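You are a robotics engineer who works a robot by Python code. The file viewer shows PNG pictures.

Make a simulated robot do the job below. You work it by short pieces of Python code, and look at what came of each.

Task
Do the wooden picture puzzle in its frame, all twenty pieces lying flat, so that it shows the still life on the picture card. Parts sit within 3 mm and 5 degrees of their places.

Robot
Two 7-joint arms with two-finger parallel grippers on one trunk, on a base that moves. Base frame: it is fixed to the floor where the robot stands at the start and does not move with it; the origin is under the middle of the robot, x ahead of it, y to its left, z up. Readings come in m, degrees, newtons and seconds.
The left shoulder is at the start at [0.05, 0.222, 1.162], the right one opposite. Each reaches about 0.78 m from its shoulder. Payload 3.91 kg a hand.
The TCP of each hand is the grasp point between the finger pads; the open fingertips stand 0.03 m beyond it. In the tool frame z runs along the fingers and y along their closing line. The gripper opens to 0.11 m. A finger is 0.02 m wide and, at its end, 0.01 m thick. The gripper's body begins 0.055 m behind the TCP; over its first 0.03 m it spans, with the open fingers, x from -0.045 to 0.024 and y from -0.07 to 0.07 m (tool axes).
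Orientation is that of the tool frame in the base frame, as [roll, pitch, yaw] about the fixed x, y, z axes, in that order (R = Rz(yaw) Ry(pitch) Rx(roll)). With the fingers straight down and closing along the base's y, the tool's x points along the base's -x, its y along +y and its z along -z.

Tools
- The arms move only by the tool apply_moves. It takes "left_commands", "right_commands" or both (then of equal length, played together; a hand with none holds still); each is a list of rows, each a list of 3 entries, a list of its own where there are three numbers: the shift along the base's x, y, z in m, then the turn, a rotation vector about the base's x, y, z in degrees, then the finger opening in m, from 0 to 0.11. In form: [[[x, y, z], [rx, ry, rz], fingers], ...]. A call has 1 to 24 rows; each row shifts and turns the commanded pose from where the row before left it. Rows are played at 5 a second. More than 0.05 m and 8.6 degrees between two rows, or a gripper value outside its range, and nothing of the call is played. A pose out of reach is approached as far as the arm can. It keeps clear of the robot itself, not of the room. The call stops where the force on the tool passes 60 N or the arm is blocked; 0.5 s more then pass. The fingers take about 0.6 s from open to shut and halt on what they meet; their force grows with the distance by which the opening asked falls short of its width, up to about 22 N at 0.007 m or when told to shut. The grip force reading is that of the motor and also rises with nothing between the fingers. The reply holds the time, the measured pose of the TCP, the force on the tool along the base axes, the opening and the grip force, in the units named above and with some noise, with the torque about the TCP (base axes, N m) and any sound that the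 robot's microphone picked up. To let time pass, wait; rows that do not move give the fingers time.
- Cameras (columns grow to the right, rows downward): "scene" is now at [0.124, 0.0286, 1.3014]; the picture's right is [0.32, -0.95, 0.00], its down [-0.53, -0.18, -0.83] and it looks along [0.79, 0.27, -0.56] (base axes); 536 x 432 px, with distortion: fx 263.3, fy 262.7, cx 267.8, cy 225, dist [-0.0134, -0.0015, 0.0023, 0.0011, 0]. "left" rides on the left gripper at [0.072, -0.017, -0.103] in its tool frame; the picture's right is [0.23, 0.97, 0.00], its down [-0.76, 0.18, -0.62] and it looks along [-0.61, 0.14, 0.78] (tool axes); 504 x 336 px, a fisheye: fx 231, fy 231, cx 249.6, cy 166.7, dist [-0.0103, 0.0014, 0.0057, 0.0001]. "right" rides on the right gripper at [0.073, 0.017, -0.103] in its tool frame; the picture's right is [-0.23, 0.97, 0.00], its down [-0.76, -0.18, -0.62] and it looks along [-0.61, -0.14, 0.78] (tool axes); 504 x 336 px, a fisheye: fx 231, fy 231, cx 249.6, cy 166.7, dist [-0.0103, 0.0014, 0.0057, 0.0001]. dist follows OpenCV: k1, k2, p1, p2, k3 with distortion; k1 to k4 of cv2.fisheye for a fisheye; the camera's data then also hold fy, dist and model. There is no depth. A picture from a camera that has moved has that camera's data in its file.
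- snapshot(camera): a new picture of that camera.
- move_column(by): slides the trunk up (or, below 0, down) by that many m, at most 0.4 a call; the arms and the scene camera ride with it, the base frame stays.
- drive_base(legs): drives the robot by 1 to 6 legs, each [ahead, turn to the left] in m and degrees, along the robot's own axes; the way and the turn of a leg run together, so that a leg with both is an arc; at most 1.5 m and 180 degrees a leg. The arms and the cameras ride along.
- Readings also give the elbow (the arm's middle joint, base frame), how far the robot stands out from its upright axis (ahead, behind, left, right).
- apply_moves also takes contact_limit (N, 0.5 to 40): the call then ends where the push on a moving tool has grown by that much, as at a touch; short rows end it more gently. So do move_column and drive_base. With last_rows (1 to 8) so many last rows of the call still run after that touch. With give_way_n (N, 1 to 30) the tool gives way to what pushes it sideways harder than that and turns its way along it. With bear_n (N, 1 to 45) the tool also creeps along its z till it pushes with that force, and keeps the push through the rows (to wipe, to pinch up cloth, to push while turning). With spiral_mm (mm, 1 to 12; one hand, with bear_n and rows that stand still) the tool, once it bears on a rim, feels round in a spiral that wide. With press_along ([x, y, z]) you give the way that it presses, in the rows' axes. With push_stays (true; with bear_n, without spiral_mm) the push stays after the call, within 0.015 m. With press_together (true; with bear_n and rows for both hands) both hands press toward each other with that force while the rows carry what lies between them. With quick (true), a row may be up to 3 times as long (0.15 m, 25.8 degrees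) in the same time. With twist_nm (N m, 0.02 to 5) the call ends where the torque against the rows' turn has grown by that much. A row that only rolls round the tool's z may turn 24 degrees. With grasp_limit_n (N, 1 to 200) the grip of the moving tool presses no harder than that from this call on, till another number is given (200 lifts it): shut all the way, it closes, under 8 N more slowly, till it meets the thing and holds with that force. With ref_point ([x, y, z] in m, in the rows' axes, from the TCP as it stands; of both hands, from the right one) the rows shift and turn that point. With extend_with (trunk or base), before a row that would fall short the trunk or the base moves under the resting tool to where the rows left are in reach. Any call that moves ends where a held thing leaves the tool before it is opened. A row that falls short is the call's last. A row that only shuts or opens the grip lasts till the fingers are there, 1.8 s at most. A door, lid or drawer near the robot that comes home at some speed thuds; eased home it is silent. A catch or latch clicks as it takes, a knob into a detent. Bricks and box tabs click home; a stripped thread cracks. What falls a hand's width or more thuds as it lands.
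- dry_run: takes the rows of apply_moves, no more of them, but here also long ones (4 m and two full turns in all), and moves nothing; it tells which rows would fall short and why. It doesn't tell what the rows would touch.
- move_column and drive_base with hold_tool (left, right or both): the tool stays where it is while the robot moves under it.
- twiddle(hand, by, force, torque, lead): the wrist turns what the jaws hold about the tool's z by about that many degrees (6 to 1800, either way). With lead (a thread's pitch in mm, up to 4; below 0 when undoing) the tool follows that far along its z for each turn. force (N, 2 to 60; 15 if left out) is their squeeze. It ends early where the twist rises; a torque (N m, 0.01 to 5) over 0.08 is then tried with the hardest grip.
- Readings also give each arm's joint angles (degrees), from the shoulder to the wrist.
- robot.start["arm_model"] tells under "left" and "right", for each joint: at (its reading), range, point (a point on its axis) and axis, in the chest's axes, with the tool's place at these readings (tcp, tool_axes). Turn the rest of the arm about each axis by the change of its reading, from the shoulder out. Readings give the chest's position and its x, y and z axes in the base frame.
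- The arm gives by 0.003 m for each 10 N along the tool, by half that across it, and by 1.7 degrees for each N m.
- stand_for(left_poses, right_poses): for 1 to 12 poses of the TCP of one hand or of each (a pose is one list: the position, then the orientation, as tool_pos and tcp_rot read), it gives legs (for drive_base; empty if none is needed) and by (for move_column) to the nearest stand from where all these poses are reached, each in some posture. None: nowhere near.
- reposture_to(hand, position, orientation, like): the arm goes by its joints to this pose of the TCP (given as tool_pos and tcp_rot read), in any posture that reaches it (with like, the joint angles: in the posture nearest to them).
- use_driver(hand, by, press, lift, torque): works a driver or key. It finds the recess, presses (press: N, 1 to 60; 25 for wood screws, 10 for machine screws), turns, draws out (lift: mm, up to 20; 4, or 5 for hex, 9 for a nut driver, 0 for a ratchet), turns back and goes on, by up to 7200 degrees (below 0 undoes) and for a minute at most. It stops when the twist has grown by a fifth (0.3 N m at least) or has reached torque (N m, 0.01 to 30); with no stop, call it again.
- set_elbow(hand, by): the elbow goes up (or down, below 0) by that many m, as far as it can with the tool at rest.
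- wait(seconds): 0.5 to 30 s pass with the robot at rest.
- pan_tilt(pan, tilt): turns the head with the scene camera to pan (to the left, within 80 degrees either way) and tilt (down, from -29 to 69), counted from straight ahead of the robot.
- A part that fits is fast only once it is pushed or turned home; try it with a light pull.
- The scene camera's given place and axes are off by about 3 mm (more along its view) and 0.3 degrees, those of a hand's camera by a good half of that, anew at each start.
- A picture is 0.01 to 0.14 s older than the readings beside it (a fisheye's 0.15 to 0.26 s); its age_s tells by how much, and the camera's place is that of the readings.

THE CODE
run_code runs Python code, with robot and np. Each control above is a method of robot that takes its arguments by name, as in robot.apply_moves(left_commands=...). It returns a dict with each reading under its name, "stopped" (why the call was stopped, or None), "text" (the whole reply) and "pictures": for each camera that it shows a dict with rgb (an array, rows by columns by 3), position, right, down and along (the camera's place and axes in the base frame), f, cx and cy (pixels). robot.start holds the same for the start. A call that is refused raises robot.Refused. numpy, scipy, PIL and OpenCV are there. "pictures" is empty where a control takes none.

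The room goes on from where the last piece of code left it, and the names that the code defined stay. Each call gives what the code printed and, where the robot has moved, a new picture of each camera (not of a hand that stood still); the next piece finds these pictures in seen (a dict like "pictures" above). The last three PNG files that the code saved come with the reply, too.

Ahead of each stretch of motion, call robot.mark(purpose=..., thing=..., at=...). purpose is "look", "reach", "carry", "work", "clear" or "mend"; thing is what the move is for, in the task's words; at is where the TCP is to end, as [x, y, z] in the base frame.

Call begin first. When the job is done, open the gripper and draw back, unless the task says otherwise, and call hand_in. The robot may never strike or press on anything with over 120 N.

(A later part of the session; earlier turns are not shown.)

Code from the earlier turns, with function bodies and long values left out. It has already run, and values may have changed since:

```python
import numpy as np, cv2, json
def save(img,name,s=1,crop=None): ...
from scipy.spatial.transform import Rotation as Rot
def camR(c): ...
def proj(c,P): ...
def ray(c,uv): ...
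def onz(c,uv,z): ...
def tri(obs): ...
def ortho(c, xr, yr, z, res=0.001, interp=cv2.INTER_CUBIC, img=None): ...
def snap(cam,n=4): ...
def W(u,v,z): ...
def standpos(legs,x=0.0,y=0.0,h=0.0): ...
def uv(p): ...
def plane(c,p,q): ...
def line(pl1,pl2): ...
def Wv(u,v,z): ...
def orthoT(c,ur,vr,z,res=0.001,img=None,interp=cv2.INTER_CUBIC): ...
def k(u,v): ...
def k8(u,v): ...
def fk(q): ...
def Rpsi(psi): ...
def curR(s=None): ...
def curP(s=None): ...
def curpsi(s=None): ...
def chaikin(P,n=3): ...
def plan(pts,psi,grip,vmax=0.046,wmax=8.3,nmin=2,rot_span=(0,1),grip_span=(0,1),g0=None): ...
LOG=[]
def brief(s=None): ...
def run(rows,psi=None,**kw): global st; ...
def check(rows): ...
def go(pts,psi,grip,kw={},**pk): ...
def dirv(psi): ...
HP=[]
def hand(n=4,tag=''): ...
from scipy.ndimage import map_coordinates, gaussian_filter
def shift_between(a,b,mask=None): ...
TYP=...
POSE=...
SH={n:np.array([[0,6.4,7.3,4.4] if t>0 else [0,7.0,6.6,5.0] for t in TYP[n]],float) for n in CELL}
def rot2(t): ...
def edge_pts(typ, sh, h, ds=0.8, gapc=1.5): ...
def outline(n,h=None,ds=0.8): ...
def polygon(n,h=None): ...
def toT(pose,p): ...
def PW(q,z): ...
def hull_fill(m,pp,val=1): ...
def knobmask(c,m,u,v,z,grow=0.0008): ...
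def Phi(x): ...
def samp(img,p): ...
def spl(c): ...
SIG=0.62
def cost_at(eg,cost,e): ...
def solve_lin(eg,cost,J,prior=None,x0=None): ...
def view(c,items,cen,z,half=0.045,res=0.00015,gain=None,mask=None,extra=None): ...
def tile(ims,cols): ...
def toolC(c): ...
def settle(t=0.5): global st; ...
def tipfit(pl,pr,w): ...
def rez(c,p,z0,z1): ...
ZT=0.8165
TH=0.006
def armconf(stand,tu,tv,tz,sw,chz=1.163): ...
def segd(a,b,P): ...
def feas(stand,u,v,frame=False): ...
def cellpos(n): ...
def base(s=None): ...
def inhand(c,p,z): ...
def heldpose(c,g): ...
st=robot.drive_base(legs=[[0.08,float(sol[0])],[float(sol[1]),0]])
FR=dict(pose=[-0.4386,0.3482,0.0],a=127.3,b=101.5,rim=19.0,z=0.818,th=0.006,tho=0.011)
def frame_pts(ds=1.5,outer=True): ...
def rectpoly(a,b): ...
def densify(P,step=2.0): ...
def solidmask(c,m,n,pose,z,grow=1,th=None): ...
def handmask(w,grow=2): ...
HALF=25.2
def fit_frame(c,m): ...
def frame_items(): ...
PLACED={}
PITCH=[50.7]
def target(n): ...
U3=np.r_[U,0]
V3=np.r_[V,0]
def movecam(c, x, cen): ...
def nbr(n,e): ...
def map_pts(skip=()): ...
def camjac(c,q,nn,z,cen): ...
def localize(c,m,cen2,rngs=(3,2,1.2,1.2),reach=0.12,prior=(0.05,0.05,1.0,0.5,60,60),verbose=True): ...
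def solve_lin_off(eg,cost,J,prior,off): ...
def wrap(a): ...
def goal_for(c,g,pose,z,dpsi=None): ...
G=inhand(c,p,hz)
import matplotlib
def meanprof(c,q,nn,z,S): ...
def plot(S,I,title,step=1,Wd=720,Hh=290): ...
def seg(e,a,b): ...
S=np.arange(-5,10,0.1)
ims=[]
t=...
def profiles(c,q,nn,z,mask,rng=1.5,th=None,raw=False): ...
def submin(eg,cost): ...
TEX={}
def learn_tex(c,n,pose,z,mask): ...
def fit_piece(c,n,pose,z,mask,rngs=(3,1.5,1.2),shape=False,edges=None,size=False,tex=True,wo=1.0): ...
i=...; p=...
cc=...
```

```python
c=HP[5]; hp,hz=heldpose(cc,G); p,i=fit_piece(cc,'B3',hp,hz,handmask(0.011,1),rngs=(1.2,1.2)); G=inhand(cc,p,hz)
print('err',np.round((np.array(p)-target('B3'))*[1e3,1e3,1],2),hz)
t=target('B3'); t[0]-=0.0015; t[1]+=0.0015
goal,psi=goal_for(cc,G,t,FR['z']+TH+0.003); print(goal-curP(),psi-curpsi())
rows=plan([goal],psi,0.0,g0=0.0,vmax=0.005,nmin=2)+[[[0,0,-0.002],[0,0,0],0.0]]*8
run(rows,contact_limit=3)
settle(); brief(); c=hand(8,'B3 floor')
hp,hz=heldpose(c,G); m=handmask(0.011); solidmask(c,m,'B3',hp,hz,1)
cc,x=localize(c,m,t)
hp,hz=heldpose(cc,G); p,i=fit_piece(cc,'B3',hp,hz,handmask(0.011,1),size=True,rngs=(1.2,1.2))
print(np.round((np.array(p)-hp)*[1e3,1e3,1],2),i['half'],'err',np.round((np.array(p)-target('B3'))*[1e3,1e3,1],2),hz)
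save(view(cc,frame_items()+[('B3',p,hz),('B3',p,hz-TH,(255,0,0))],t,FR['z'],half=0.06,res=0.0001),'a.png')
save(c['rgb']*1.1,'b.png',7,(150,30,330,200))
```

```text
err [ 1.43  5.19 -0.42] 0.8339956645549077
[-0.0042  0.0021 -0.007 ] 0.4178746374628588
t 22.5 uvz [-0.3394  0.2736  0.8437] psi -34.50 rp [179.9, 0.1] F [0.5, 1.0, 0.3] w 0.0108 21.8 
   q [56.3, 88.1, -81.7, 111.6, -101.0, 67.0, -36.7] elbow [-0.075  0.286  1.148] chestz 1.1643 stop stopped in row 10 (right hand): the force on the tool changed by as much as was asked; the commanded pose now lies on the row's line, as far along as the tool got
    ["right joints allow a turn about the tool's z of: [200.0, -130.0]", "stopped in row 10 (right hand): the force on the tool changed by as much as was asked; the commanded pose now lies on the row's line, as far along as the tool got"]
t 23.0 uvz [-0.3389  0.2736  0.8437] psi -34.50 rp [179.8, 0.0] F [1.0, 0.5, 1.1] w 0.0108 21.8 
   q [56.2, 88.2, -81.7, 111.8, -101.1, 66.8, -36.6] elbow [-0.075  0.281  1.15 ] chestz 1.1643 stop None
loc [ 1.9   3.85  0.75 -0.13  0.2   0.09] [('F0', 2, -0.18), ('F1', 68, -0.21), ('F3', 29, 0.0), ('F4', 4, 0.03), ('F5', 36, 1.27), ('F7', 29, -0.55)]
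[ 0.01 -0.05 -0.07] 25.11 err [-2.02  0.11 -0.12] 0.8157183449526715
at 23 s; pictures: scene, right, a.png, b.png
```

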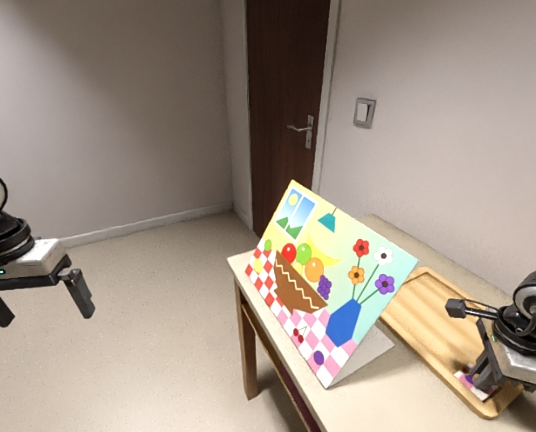

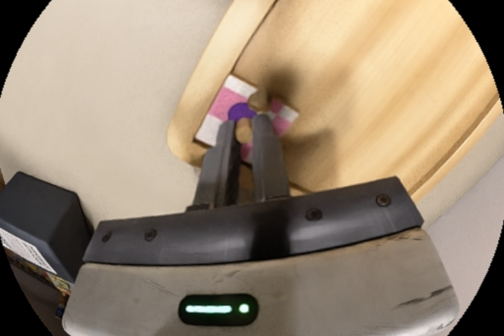

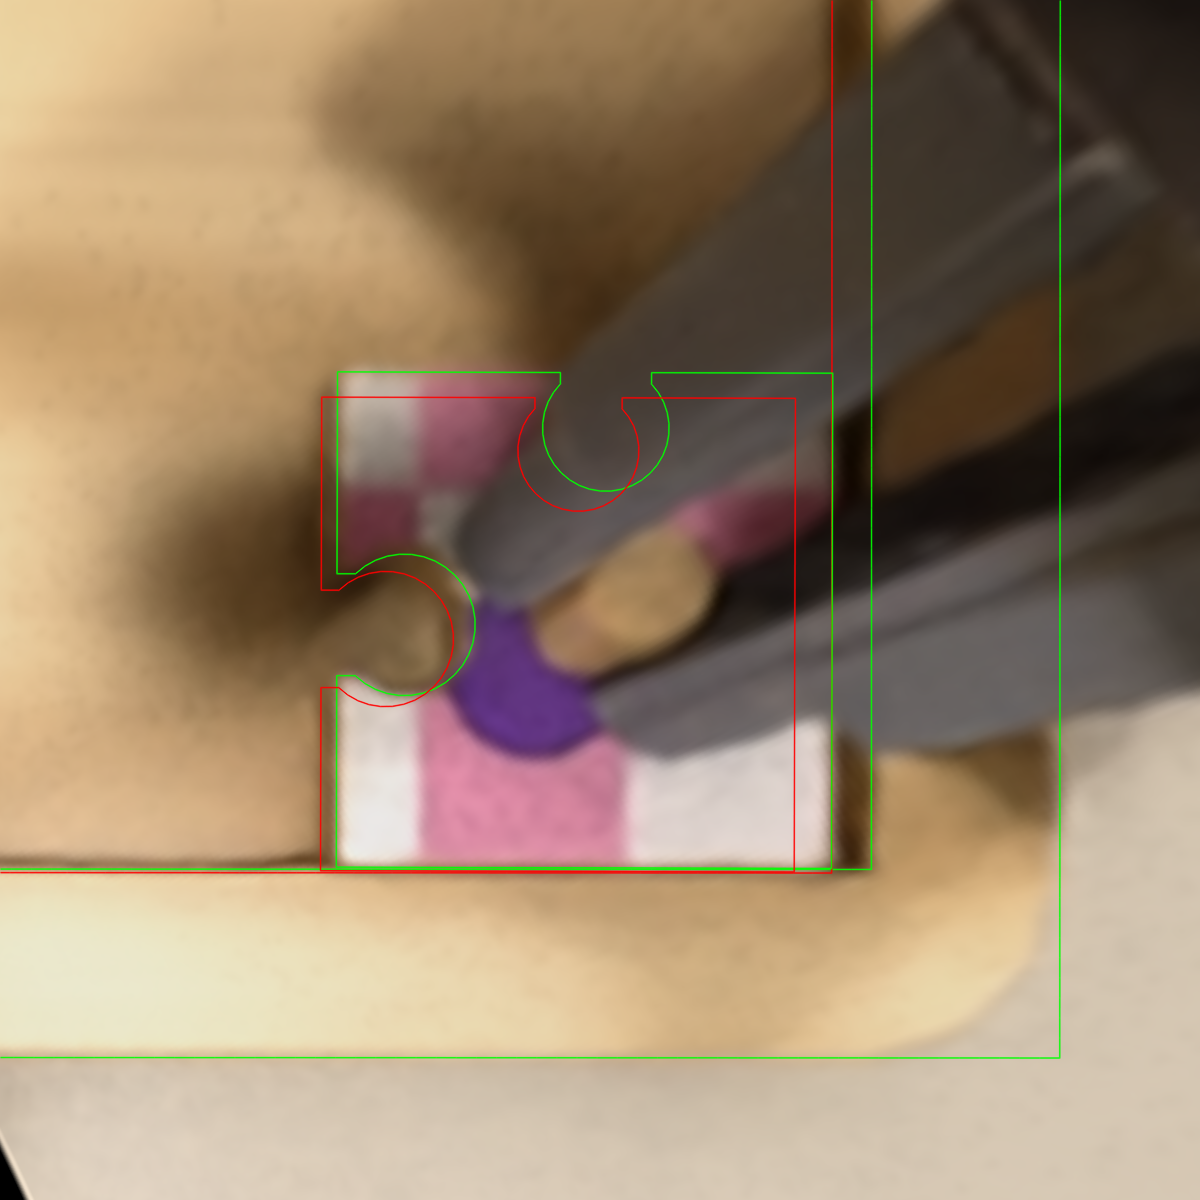

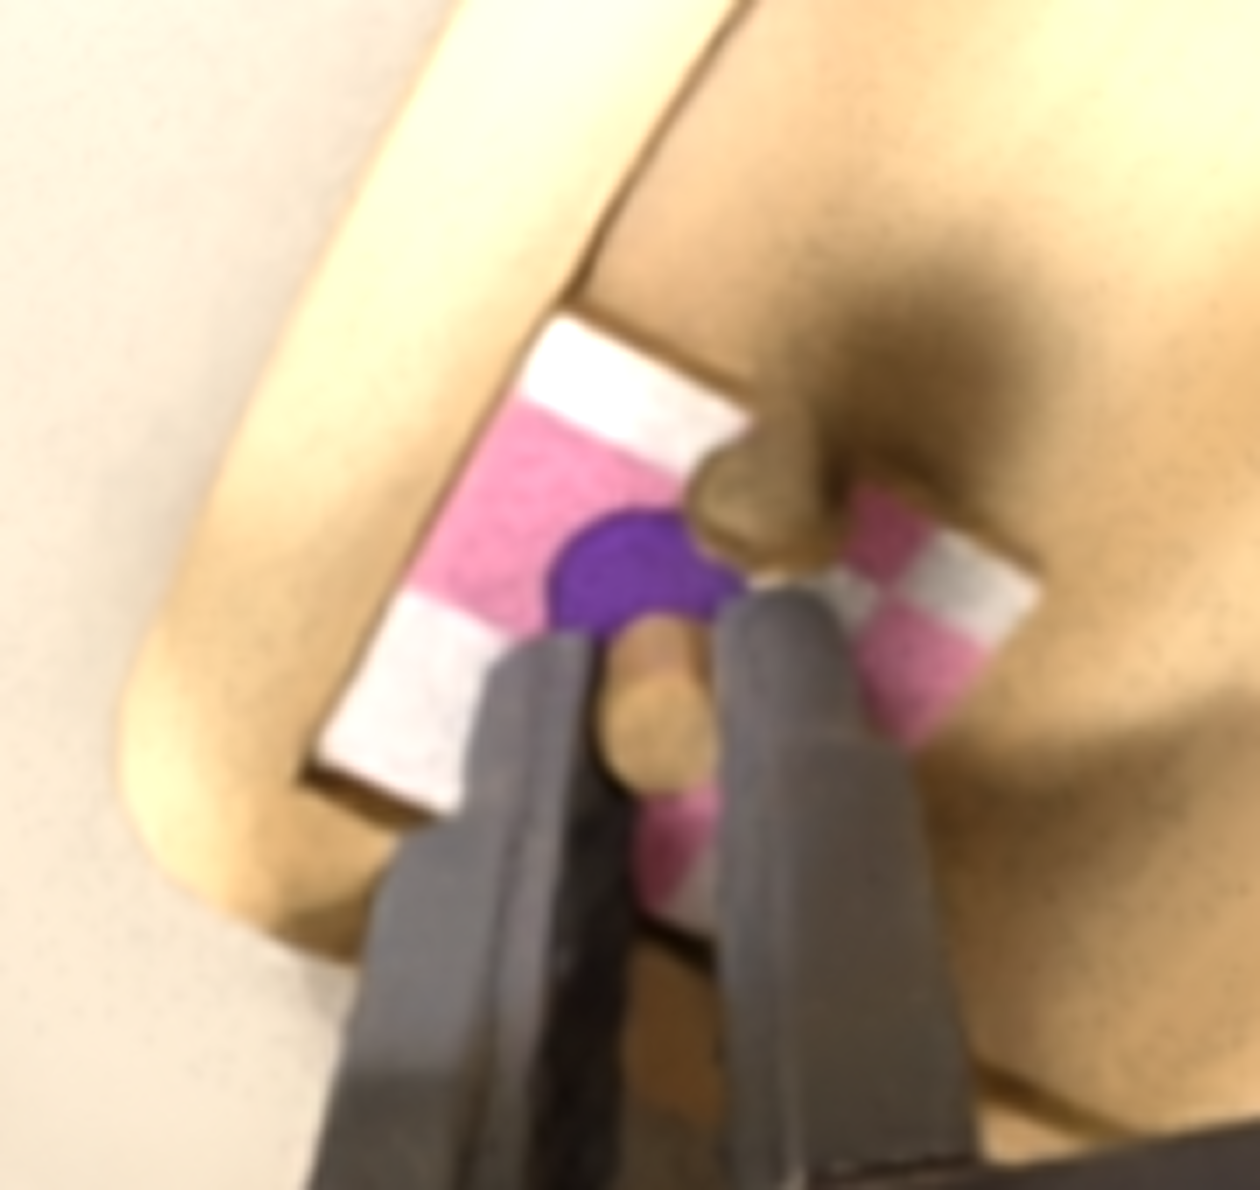

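```python
for c in HP:
    tp,tR=toolC(c); d=tp-c['tp']; rv=np.degrees(Rot.from_matrix(tR@c['tR'].T).as_rotvec())
    print(c['i'],c['tag'],'camTCP-reading uvz mm',np.round(1e3*np.array([d@U3,d@V3,d[2]]),2),'rot',np.round([rv@U3,rv@V3,rv[2]],2),'cam tilt',np.round(np.degrees([tR[:,2]@U3,tR[:,2]@V3]),2))
for l in LOG[-6:]+[st]:
    p_,R_,_=fk(l['right_joint angles']); Rc=np.array(l['chest axes']).T; d=Rc@p_+l['chest position']-l['right_tool_pos']
    print(l['clock'],np.round(1e3*np.array([d@U3,d@V3,d[2]]),2),l['chest position'],l['robot x, y, heading'],l['chest axes'],l['right_ft_force'],l['right_ft_torque'])
print(list(seen.keys()))
SC1=snap('scene',8); save(SC1['rgb'],'a.png',8,(420,310,536,432))
```

```text
0 mat high camTCP-reading uvz mm [-0.13 -0.96  0.21] rot [ 0.11 -0.09 -0.  ] cam tilt [-0.05  0.11]
1 B3 low camTCP-reading uvz mm [1.75 0.97 0.52] rot [-0.14  0.05  0.01] cam tilt [-0.12 -0.07]
2 B3 low settled camTCP-reading uvz mm [1.74 0.95 0.51] rot [-0.16  0.05  0.01] cam tilt [-0.12 -0.09]
3 B3 gripped camTCP-reading uvz mm [ 0.63  0.54 -1.01] rot [ 0.06  0.12 -0.1 ] cam tilt [-0.19  0.27]
4 frame high camTCP-reading uvz mm [-0.26  1.6  -0.81] rot [0.17 0.02 0.06] cam tilt [0.36 0.04]
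5 B3 hover camTCP-reading uvz mm [0.29 3.1  0.38] rot [-0.03  0.14  0.16] cam tilt [0.01 0.11]
6 B3 floor camTCP-reading uvz mm [ 0.02 -0.12 -0.15] rot [-0.01 -0.02  0.17] cam tilt [-0.12  0.13]
10.4 [0.86 0.36 1.52] [0.1541, 0.1244, 1.1648] [0.1533, 0.1252, 57.4] [[0.5379, 0.843, 0.0], [-0.843, 0.5379, 0.0], [0.0, 0.0, 1.0]] [0.3, 0.0, 0.4] [0.0, -0.01, -0.02]
11.7 [-0.81  0.49 -1.11] [0.1521, 0.1255, 1.1644] [0.1532, 0.1251, 57.4] [[0.538, 0.8429, 0.0011], [-0.8429, 0.538, -0.0013], [-0.0017, -0.0002, 1.0]] [-0.9, -1.7, 13.0] [-0.15, 0.16, 0.05]
12.9 [ 0.24 -0.24 -0.45] [0.1531, 0.1243, 1.1643] [0.1533, 0.1252, 57.4] [[0.5379, 0.843, 0.0007], [-0.843, 0.5379, -0.0009], [-0.0011, -0.0001, 1.0]] [0.0, -1.1, 12.0] [-0.03, 0.1, 0.01]
14.2 [-0.53 -0.01 -1.17] [0.1536, 0.1257, 1.1638] [0.1533, 0.1252, 57.4] [[0.5379, 0.843, 0.0], [-0.843, 0.5379, 0.0], [0.0, 0.0, 1.0]] [1.0, -0.2, 0.3] [0.03, 0.01, 0.03]
19.6 [-0.29  1.   -0.14] [0.2115, 0.4532, 1.1643] [0.2126, 0.4507, 83.1] [[0.1189, 0.9929, -0.0001], [-0.9929, 0.1189, 0.0], [0.0001, 0.0001, 1.0]] [-0.9, 0.8, -0.6] [0.0, 0.0, -0.02]
22.5 [0.67 0.43 0.31] [0.2114, 0.4531, 1.1643] [0.2126, 0.4507, 83.1] [[0.1188, 0.9929, 0.0001], [-0.9929, 0.1188, -0.0001], [-0.0001, 0.0, 1.0]] [0.5, 1.0, 0.3] [0.03, 0.0, 0.01]
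23.0 [ 0.34 -0.07  0.03] [0.2116, 0.4532, 1.1643] [0.2126, 0.4508, 83.1] [[0.1188, 0.9929, -0.0001], [-0.9929, 0.1188, 0.0001], [0.0001, 0.0001, 1.0]] [1.0, 0.5, 1.1] [0.02, -0.02, -0.04]
['scene', 'right', 'left']
at 23 s; pictures: a.png
```

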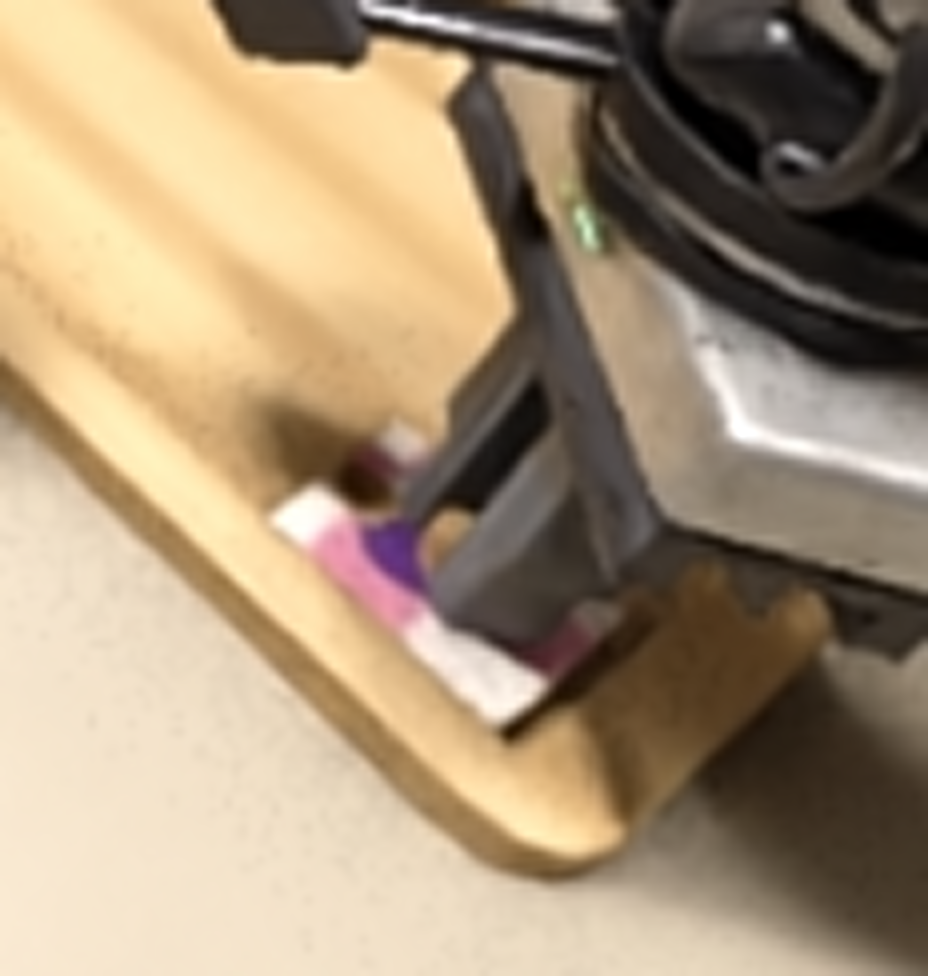

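```python
HALF=25.15
def setz(z):
    FR['pose']=rez(HP[4],FR['pose'],FR['z'],z); s=(HP[4]['position'][2]-z)/(HP[4]['position'][2]-FR['z']); FR['a']*=s; FR['b']*=s; FR['rim']*=s; FR['z']=z
    c=HP[4]; hp,hz=heldpose(c,G); m=handmask(0.011); solidmask(c,m,'B3',hp,hz,1); fit_frame(c,m)
setz(0.8155); PITCH[0]=51.3
def map_pts(skip=()):
    P,N,T,E=frame_pts(); keep=np.ones(len(P),bool)
    for n in PLACED:
        t=1e3*(np.array(target(n)[:2])-FR['pose'][:2])@rot2(FR['pose'][2]); keep&=~((np.abs(P-t).max(1)<PITCH[0]/2+5)&(E<4))
    q=[toT(FR['pose'],P[keep])]; nn=[N[keep]@rot2(FR['pose'][2]).T]; th=[T[keep]]; lab=[np.array(['F%d'%e for e in E[keep]])]; wt=[np.where(E[keep]<4,1.0,0.15)]
    for n,p in PLACED.items():
        if n in skip: continue
        P,N,E,K=outline(n,ds=1.0); k_=np.array([nbr(n,e) is not None and nbr(n,e) not in PLACED for e in E])
        q.append(toT(p,P[k_])); nn.append(N[k_]@rot2(p[2]).T); th.append(np.full(k_.sum(),TH)); lab.append(np.full(k_.sum(),n)); wt.append(np.where(K[k_]==1,0.6,1.0))
        if n in TEX and len(TEX[n][0]):
            P,N=TEX[n]; q.append(toT(p,P)); nn.append(N@rot2(p[2]).T); th.append(np.zeros(len(P))); lab.append(np.full(len(P),n+'t')); wt.append(np.full(len(P),1.3))
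    return np.vstack(q),np.vstack(nn),np.concatenate(th),np.concatenate(lab),np.concatenate(wt)
t=target('B3')
for c in HP[5:7]:
    hp,hz=heldpose(c,G); m=handmask(0.011,1); solidmask(c,m,'B3',hp,hz,0)
    cc,x=localize(c,m,t)
    hp,hz=heldpose(cc,G); p,i=fit_piece(cc,'B3',hp,hz,handmask(0.011,1),size=True,rngs=(1.2,1.2))
    print(np.round((np.array(p)-hp)*[1e3,1e3,1],2),i['half'],'err',np.round((np.array(p)-t)*[1e3,1e3,1],2),hz)
S=np.arange(-6,10,0.1); ims=[]
for e,a,b in [(0,-23,-15),(3,-22,-10),(3,10,22),(2,12,22)]:
    R=rot2(90*e); ys=np.arange(a,b,0.3); q=toT(p,np.stack([np.full_like(ys,HALF),ys],-1)@R.T); nn=np.tile(rot2(p[2])@R@[1,0],(len(ys),1))
    I,tt=meanprof(cc,q,nn,hz,S); ims.append(plot(S,I,'edge %d tan %.2f'%(e,tt)))
save(tile(ims,2),'a.png')
save(view(cc,frame_items()[:1]+[('B3',p,hz)],t,FR['z'],half=0.06,res=0.0001),'b.png')
```

```text
{'pose': [np.float64(-0.43942174863224803), np.float64(0.3488890403025622), np.float64(-0.027126714047808514)], 'a': np.float64(128.4771690104759), 'b': np.float64(102.58924912213757), 'rim': np.float64(19.06132520240323), 'z': 0.8155, 'th': 0.006, 'tho': 0.011} [(0, 58, 0.0), (1, 156, 0.0), (2, 57, 0.0), (3, 10, 0.1), (4, 33, -0.3), (5, 81, 0.3), (6, 17, 0.4)]
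loc [ 0.05  1.25  0.07 -0.08  0.02 -0.12] [('F0', 32, 0.04), ('F1', 84, -0.04), ('F3', 62, 0.0), ('F4', 7, 0.24), ('F5', 41, 0.64), ('F7', 27, -0.72)]
[-0.03 -0.07 -0.12] 25.07 err [ 0.63  4.87 -0.54] 0.8332679294178177
loc [-3.9   4.18  0.69 -1.26  0.04  0.03] [('F0', 9, -0.03), ('F1', 71, 5.23), ('F3', 41, -1.81), ('F4', 6, 0.9), ('F5', 37, -4.18), ('F7', 31, 0.85)]
[ 0.02 -0.04 -0.02] 25.1 err [-8.33  0.8  -1.2 ] 0.8156681814393797
at 23 s; pictures: a.png, b.png
```

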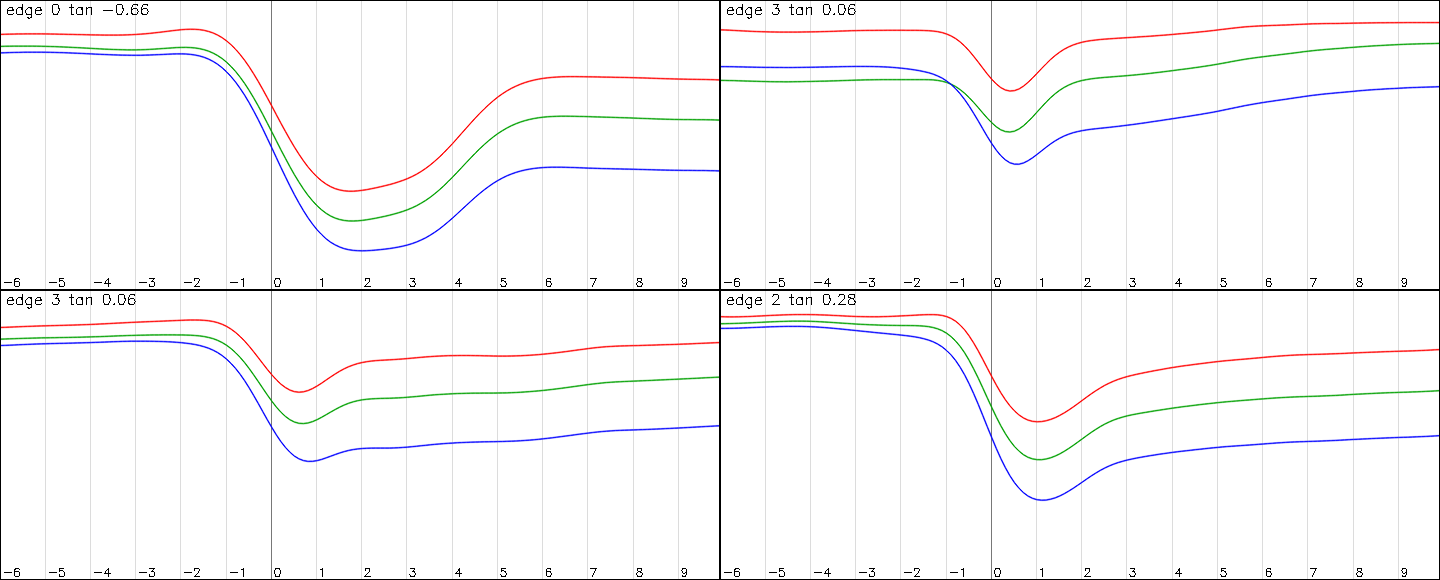

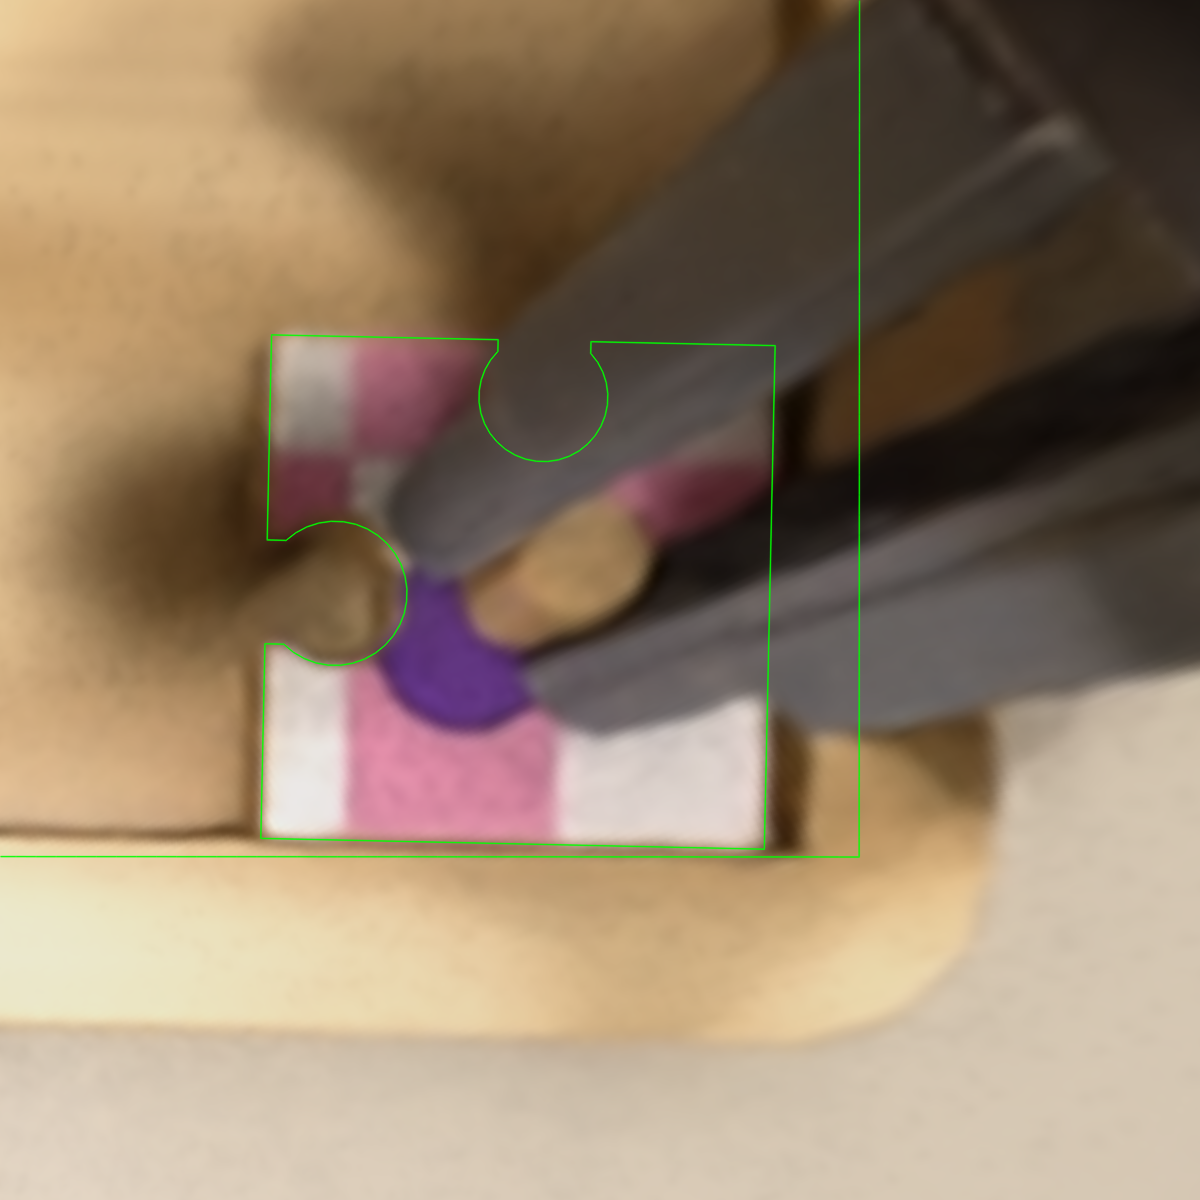

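```python
def coarse(c,q,nn,z,m,wt,signed,R=7.0):
    S=np.arange(-R*1.42-1,R*1.42+1.01,0.25)
    pp=proj(c,PW(q[:,None]+1e-3*S[None,:,None]*nn[:,None],z))
    ix=np.clip(np.round(pp[...,0]).astype(int),0,m.shape[1]-1); iy=np.clip(np.round(pp[...,1]).astype(int),0,m.shape[0]-1)
    I=np.log(np.clip(samp(spl(c),pp),0,255)+15); g=np.gradient(I,S,axis=1)
    mag=np.where(signed[:,None],np.maximum(-g.mean(-1),0)*1.7,np.linalg.norm(g,axis=-1)); mag=np.tanh(mag/0.25)
    mag=np.where(m[iy,ix]>0,0.15,mag)*wt[:,None]
    gg=np.arange(-R,R+.01,0.25); D=np.stack(np.meshgrid(gg,gg,indexing='ij'),-1).reshape(-1,2)
    idx=np.round((D@nn.T-S[0])/0.25).astype(int); sc=mag[np.arange(len(q))[None],idx].sum(1)-0.05*(D*D).sum(1)
    return D[sc.argmax()]
def localize(c,m,cen2,rngs=(1.6,1.2,1.2),reach=0.10,prior=(0.02,0.02,1.0,2,60,60),verbose=True,x0=None,skip=()):
    z=FR['z']; cen=PW(np.array(cen2[:2]),z); c0=c; m=m.copy(); cen2=np.array(cen2[:2])
    for n,p in PLACED.items(): knobmask(c,m,p[0],p[1],z,grow=0.002)
    q,nn,th,lab,wt=map_pts(skip); wt=wt/(1+(np.linalg.norm(q-cen2,axis=1)/reach)**2)
    if x0 is None:
        d=coarse(c,q,nn,z,m,wt,np.isin(lab,['F0','F1','F2','F3'])); tot=np.array([-d[0],-d[1],0,0,0,0.])
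    else: tot=np.array(x0,float)
    t0=tot.copy(); c=movecam(c0,tot,cen)
    for rng in rngs:
        eg,cost,ok,sg=profiles(c,q,nn,z,m,rng,th=th); ok&=sg<1.6
        J=camjac(c,q,nn,z,cen); w=wt*np.minimum(1,(0.6/sg))
        x=solve_lin_off(eg,cost[ok]*w[ok,None],J[ok],np.array(prior),tot)
        tot+=x; c=movecam(c0,tot,cen)
    eb=submin(eg,cost)-J@x
    good=ok&(np.abs(eb)<0.4); Hs=(J[good]*(w[good]*np.minimum(cost[good].max(1),1))[:,None]).T@J[good]/0.5**2+np.diag(prior)
    sd=np.sqrt(np.diag(np.linalg.inv(Hs)))
    if verbose: print('loc',np.round(t0[:2],1),np.round(tot,2),'sd',np.round(sd[:4],2),' '.join('%s:%d/%.2f'%(l,(ok&(lab==l)).sum(),np.median(eb[ok&(lab==l)])) for l in np.unique(lab[ok])))
    return c,tot
def measure(c,n,g,save_to=None,**kw):
    t=target(n); hp,hz=heldpose(c,g); m=handmask(0.011,1); solidmask(c,m,n,hp,hz,0)
    cc,x=localize(c,m,t,**kw)
    hp,hz=heldpose(cc,g); p,i=fit_piece(cc,n,hp,hz,handmask(0.011,1),size=True,rngs=(1.5,1.2))
    print('  held shift',np.round((np.array(p)-hp)*[1e3,1e3,1],2),'half',i['half'],'n',i['n'],i['nt'],'| ERR',np.round([1e3*(p[0]-t[0]),1e3*(p[1]-t[1]),wrap(p[2]-t[2])],2),'height %.2f'%(1e3*(hz-FR['z'])))
    if save_to: save(view(cc,frame_items()[:1]+[(a,b,FR['z'],(0,255,255)) for a,b in PLACED.items()]+[(n,p,hz)],t,FR['z'],half=0.07,res=0.00014),save_to)
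    return cc,p,hz
measure(HP[5],'B3',G); cc,p,hz=measure(HP[6],'B3',G)
t=target('B3'); d=np.array([0.0031,0.0001])
mv=d[0]*U3+d[1]*V3
run([[list(mv*0.5+[0,0,0.0002]),[0,0,0.1],0.0],[list(mv*0.5),[0,0,0],0.0]],contact_limit=3)
settle(); brief(); c=hand(8,'B3 slid')
cc,p,hz=measure(c,'B3',G,'a.png')
```

```text
loc [-0.   1.2] [ 0.2   1.26 -0.04 -0.04  0.02 -0.04] sd [0.27 0.08 0.4  0.12] F0:31/0.03 F1:84/-0.04 F3:62/-0.04 F4:7/0.27 F5:41/0.69 F7:27/-0.71
  held shift [-0.03 -0.08 -0.14] half 25.06 n 216 55 | ERR [ 0.8   4.87 -0.52] height 17.66
loc [1.8 4.2] [1.09 3.37 0.8  0.07 0.04 0.01] sd [0.42 0.24 0.42 0.25] F0:6/0.03 F1:70/0.02 F3:30/-0.02 F4:5/0.15 F5:36/0.86 F7:29/-0.48
  held shift [ 0.02 -0.04 -0.04] half 25.1 n 217 55 | ERR [-3.25 -0.1   0.11] height 0.28
t 23.8 uvz [-0.3367  0.2746  0.8441] psi -34.30 rp [-179.9, 0.0] F [-0.1, 0.9, 0.2] w 0.0108 22.4 
   q [56.1, 88.6, -81.8, 111.9, -101.0, 66.6, -36.9] elbow [-0.075  0.285  1.152] chestz 1.1643 stop None
    ["right joints allow a turn about the tool's z of: [210.0, -130.0]"]
t 24.3 uvz [-0.3367  0.2746  0.8441] psi -34.30 rp [-179.9, 0.0] F [-0.5, -1.1, 0.0] w 0.0108 21.3 
   q [56.1, 88.6, -81.8, 111.9, -101.0, 66.7, -37.0] elbow [-0.075  0.285  1.152] chestz 1.1643 stop None
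loc [1.  2.8] [ 1.3   2.26  0.38 -0.06  0.02  0.  ] sd [0.42 0.24 0.42 0.25] F0:8/0.04 F1:70/0.02 F3:31/-0.04 F4:6/0.44 F5:36/0.88 F7:28/-0.61
  held shift [ 0.02 -0.05 -0.07] half 25.07 n 217 55 | ERR [-0.92  0.37  0.07] height 0.38
at 24 s; pictures: scene, a.png
```

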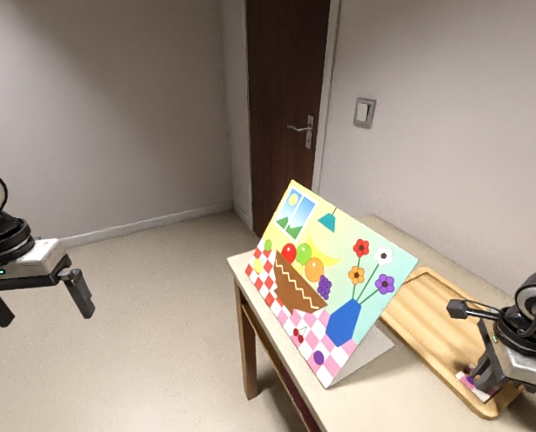

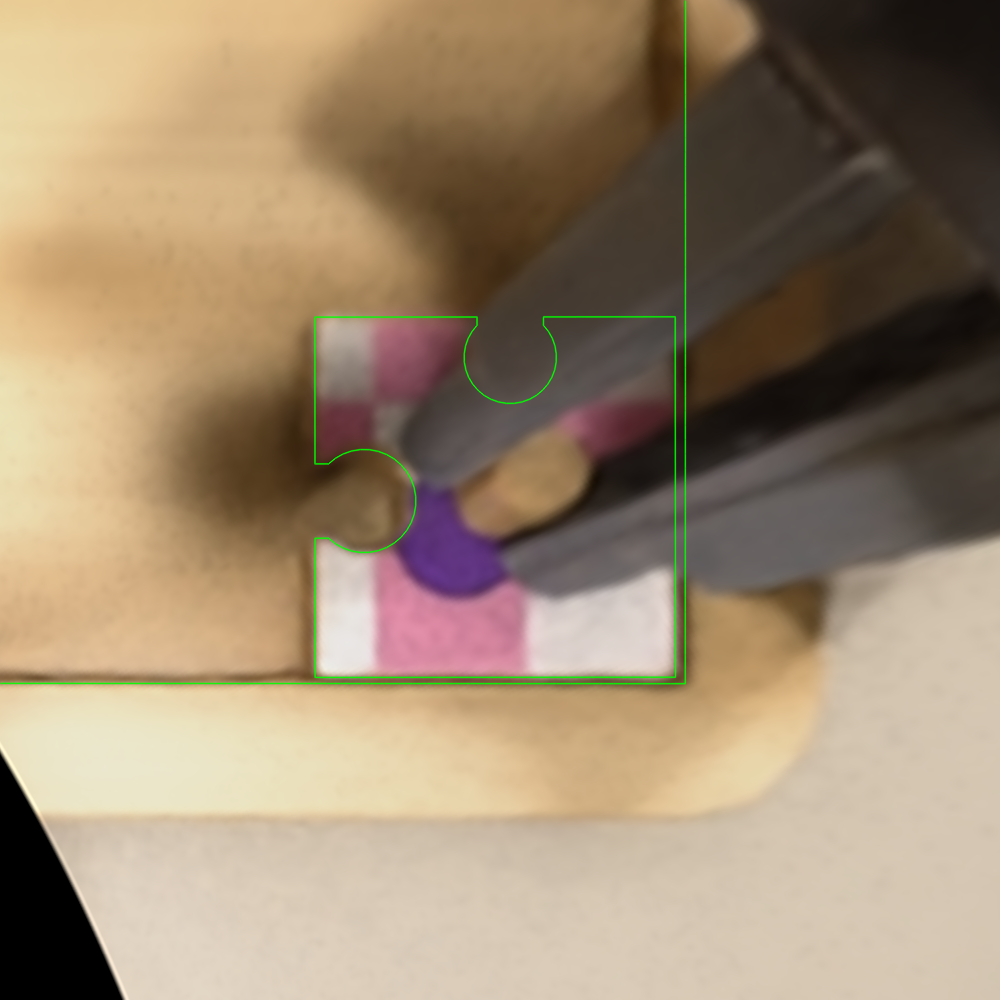

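```python
SC2=snap('scene',8)
def ecc(a,b,mode=cv2.MOTION_TRANSLATION):
    Wm=np.eye(2,3,dtype=np.float32); cc_,Wm=cv2.findTransformECC(a.mean(-1).astype(np.float32),b.mean(-1).astype(np.float32),Wm,mode,(3,100,1e-6),None,1); return round(cc_,3),Wm[:,2]
print('frame corner',ecc(SC1['rgb'][403:428,462:505],SC2['rgb'][403:428,462:505]))
print('card',ecc(SC1['rgb'][330:395,300:400],SC2['rgb'][330:395,300:400]))
print('hand',ecc(SC1['rgb'][292:325,440:480],SC2['rgb'][292:325,440:480]))
S=np.arange(-6,10,0.1); ims=[]
for e,a,b in [(0,-23,-15),(3,-22,-10),(3,10,22),(2,12,22)]:
    R=rot2(90*e); ys=np.arange(a,b,0.3); q=toT(p,np.stack([np.full_like(ys,HALF),ys],-1)@R.T); nn=np.tile(rot2(p[2])@R@[1,0],(len(ys),1))
    I,tt=meanprof(cc,q,nn,hz,S); ims.append(plot(S,I,'edge %d tan %.2f'%(e,tt)))
save(tile(ims,2),'a.png')
```

```text
frame corner (0.972, array([0.3509, 0.1103], dtype=float32))
card (1.0, array([ 0.0089, -0.0243], dtype=float32))
hand (0.973, array([1.4347, 0.784 ], dtype=float32))
at 24 s; pictures: a.png
```

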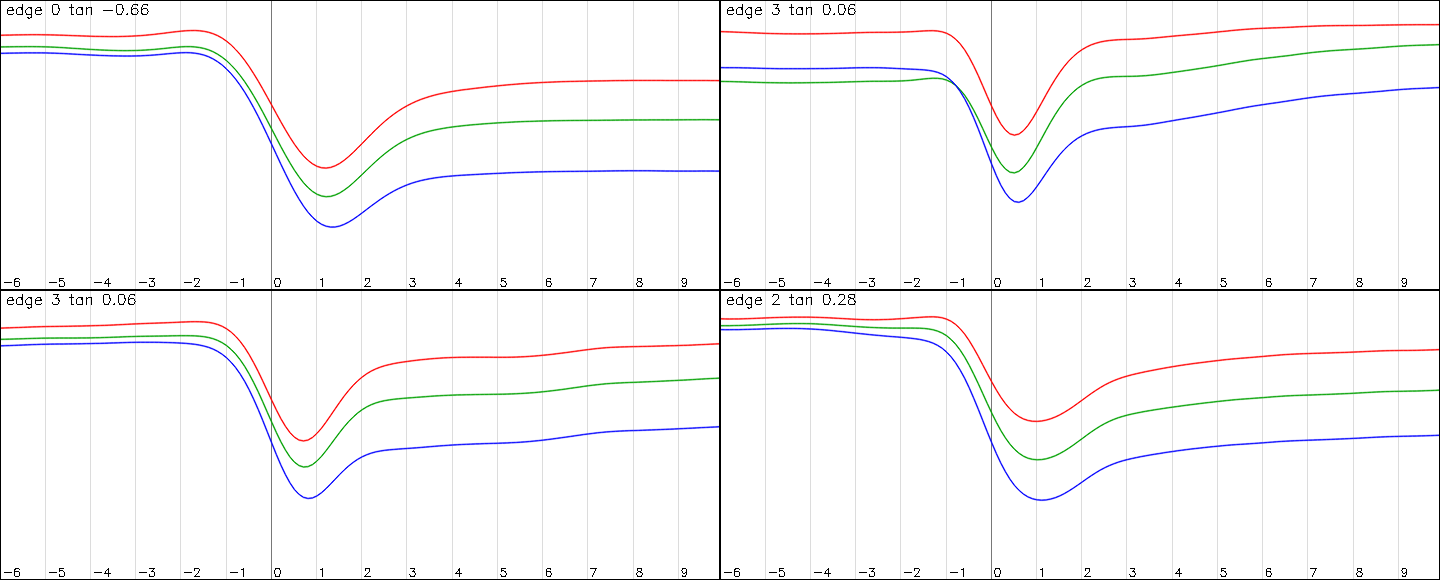

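```python
print('frame corner only',ecc(SC1['rgb'][410:428,470:505],SC2['rgb'][410:428,470:505]),ecc(SC1['rgb'][262:300,395:440],SC2['rgb'][262:300,395:440]))
mv=0.0013*U3-0.0004*V3
run([[list(mv+[0,0,-0.0002]),[0,0,0],0.0],[[0,0,0],[0,0,0],0.0],[[0,0,0],[0,0,0],0.0]],contact_limit=3)
settle(); brief(); c=hand(8,'B3 slid2')
cc,p,hz=measure(c,'B3',G,'a.png')
SC3=snap('scene',8); print('frame corner only',ecc(SC1['rgb'][410:428,470:505],SC3['rgb'][410:428,470:505]),'hand',ecc(SC2['rgb'][292:325,440:480],SC3['rgb'][292:325,440:480]))
ims=[]
for e,a,b in [(0,-23,-15),(3,10,22)]:
    R=rot2(90*e); ys=np.arange(a,b,0.3); q=toT(p,np.stack([np.full_like(ys,HALF),ys],-1)@R.T); nn=np.tile(rot2(p[2])@R@[1,0],(len(ys),1))
    I,tt=meanprof(cc,q,nn,hz,S); ims.append(plot(S,I,'edge %d tan %.2f'%(e,tt)))
save(tile(ims,2),'b.png')
```

```text
frame corner only (0.994, array([0.119 , 0.0246], dtype=float32)) (0.999, array([0.0209, 0.0137], dtype=float32))
t 25.0 uvz [-0.3349  0.274   0.8435] psi -34.30 rp [180.0, 0.0] F [0.8, 0.9, 2.0] w 0.0108 21.5 
   q [56.0, 88.8, -81.8, 112.0, -101.0, 66.5, -37.0] elbow [-0.073  0.284  1.153] chestz 1.1644 stop None
    ["right joints allow a turn about the tool's z of: [200.0, -130.0]"]
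t 25.6 uvz [-0.3349  0.2739  0.8435] psi -34.30 rp [180.0, 0.0] F [0.6, 0.3, 2.7] w 0.0108 22.1 
   q [56.0, 88.8, -81.8, 112.0, -101.0, 66.5, -37.0] elbow [-0.073  0.284  1.153] chestz 1.1643 stop None
loc [2.  2.8] [1.34 2.49 0.8  0.21 0.04 0.01] sd [0.42 0.24 0.43 0.27] F0:10/-0.06 F1:71/0.05 F3:30/-0.04 F4:6/0.87 F5:36/0.87 F7:28/-0.68
  held shift [-0.04 -0.06 -0.19] half 25.01 n 216 55 | ERR [0.44 0.88 0.09] height 0.20
frame corner only (0.985, array([0.1632, 0.0592], dtype=float32)) hand (0.984, array([1.0505, 0.62  ], dtype=float32))
at 26 s; pictures: scene, a.png, b.png
```

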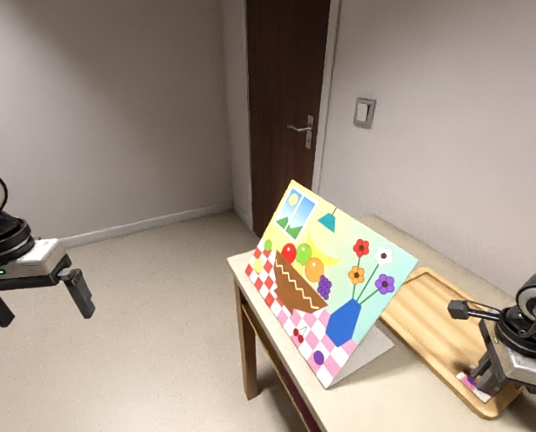

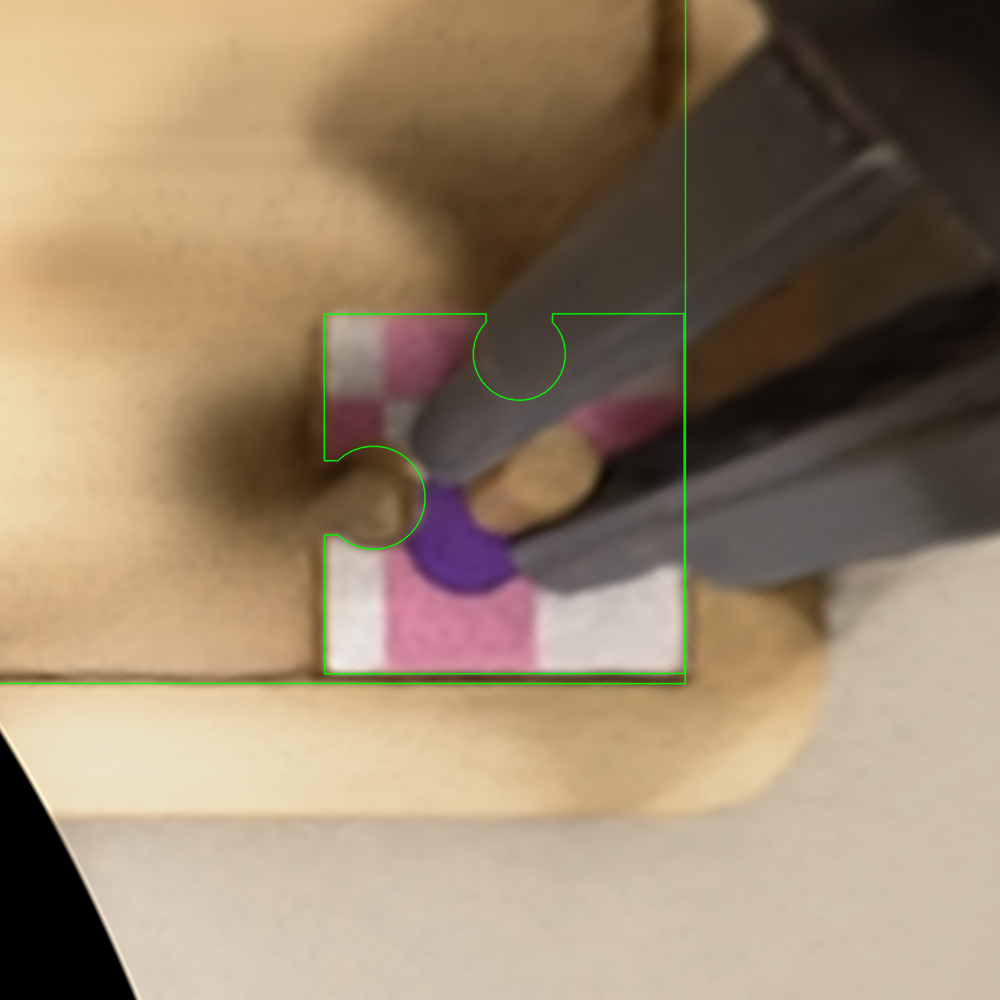

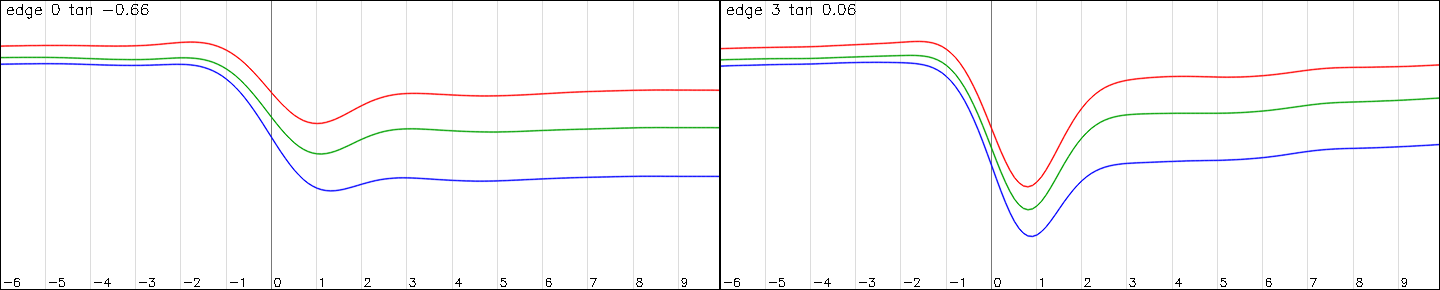

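```python
def zero(g,n=1): return [[[0,0,0],[0,0,0],g] for i in range(n)]
robot.mark(purpose="carry",thing="puzzle piece with the plum",at=[float(x) for x in curP()-0.001*V3])
run([[list(-0.001*V3-0.0001*U3+[0,0,0.0004]),[0,0,0],0.0]]+zero(0.0,2))
def release(n,thing,fwd=0.02,up=0.05,psi=None):
    psi=curpsi() if psi is None else psi
    p0=curP(); end=p0+[0,0,up]+fwd*dirv(curpsi())
    robot.mark(purpose="clear",thing=thing,at=[float(x) for x in end])
    rows=zero(0.023)+plan([p0+[0,0,0.03],end],psi,0.045,g0=0.023,vmax=0.025,grip_span=(0.35,1),rot_span=(0.35,1))
    run(rows); settle(); return hand(8,n+' placed')
def register(c,n,init=None,save_to='a.png',half=0.07):
    t=target(n); m=handmask(c['w'],1); mm=m.copy(); solidmask(c,mm,n,t,FR['z'],2)
    PLACED.pop(n,None)
    cc,x=localize(c,mm,t)
    free=[e for e in range(4) if nbr(n,e) is not None and nbr(n,e) not in PLACED]
    for a,b in PLACED.items(): knobmask(cc,m,b[0],b[1],FR['z'],0.002)
    p,i=fit_piece(cc,n,init or t,FR['z'],m,size=False,rngs=(2,1.2,1.2),edges=free if len(free)>=2 else None)
    p2,i2=fit_piece(cc,n,p,FR['z'],m,size=True,rngs=(1.2,))
    e=lambda p:np.round([1e3*(p[0]-t[0]),1e3*(p[1]-t[1]),wrap(p[2]-t[2])],2)
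    print('  placed',n,'ERR',e(p),'n',i['n'],i['nt'],'all edges',e(p2),'half',i2['half'],i2['per'])
    PLACED[n]=p
    if save_to: save(view(cc,frame_items()[:1]+[(a,b,FR['z'],(0,255,255)) for a,b in PLACED.items()],t,FR['z'],half=half,res=half/500),save_to)
    return cc
c=release('B3',"puzzle piece with the plum")
cc=register(c,'B3')
save(c['rgb'],'b.png',2.5)
```

```text
t 26.2 uvz [-0.3351  0.2731  0.8441] psi -34.40 rp [180.0, 0.1] F [1.7, 0.4, 0.3] w 0.0108 22.5 
   q [56.0, 88.9, -81.8, 112.3, -101.1, 66.5, -36.7] elbow [-0.07   0.285  1.152] chestz 1.1643 stop None
    ["right joints allow a turn about the tool's z of: [200.0, -130.0]"]
t 27.9 uvz [-0.3206  0.2866  0.8931] psi -34.40 rp [-179.9, -0.4] F [0.5, 0.1, 0.0] w 0.0444 0.0 
   q [59.1, 95.2, -77.2, 114.8, -95.0, 72.3, -41.9] elbow [-0.046  0.279  1.173] chestz 1.1643 stop None
    ["right joints allow a turn about the tool's z of: [210.0, -130.0]"]
loc [1.2 4. ] [ 0.67  3.07  0.19 -0.15  0.03 -0.06] sd [0.25 0.15 0.39 0.11] F0:52/-0.00 F1:122/0.00 F3:18/-0.00 F4:32/0.26 F5:55/0.46 F7:22/-0.84
  placed B3 ERR [ 0.4  -0.09 -0.17] n 248 94 all edges [ 0.37 -0.1  -0.19] half 25.1 [-0.07, -0.1, 0.11, 0.09]
at 28 s; pictures: scene, right, a.png, b.png
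```

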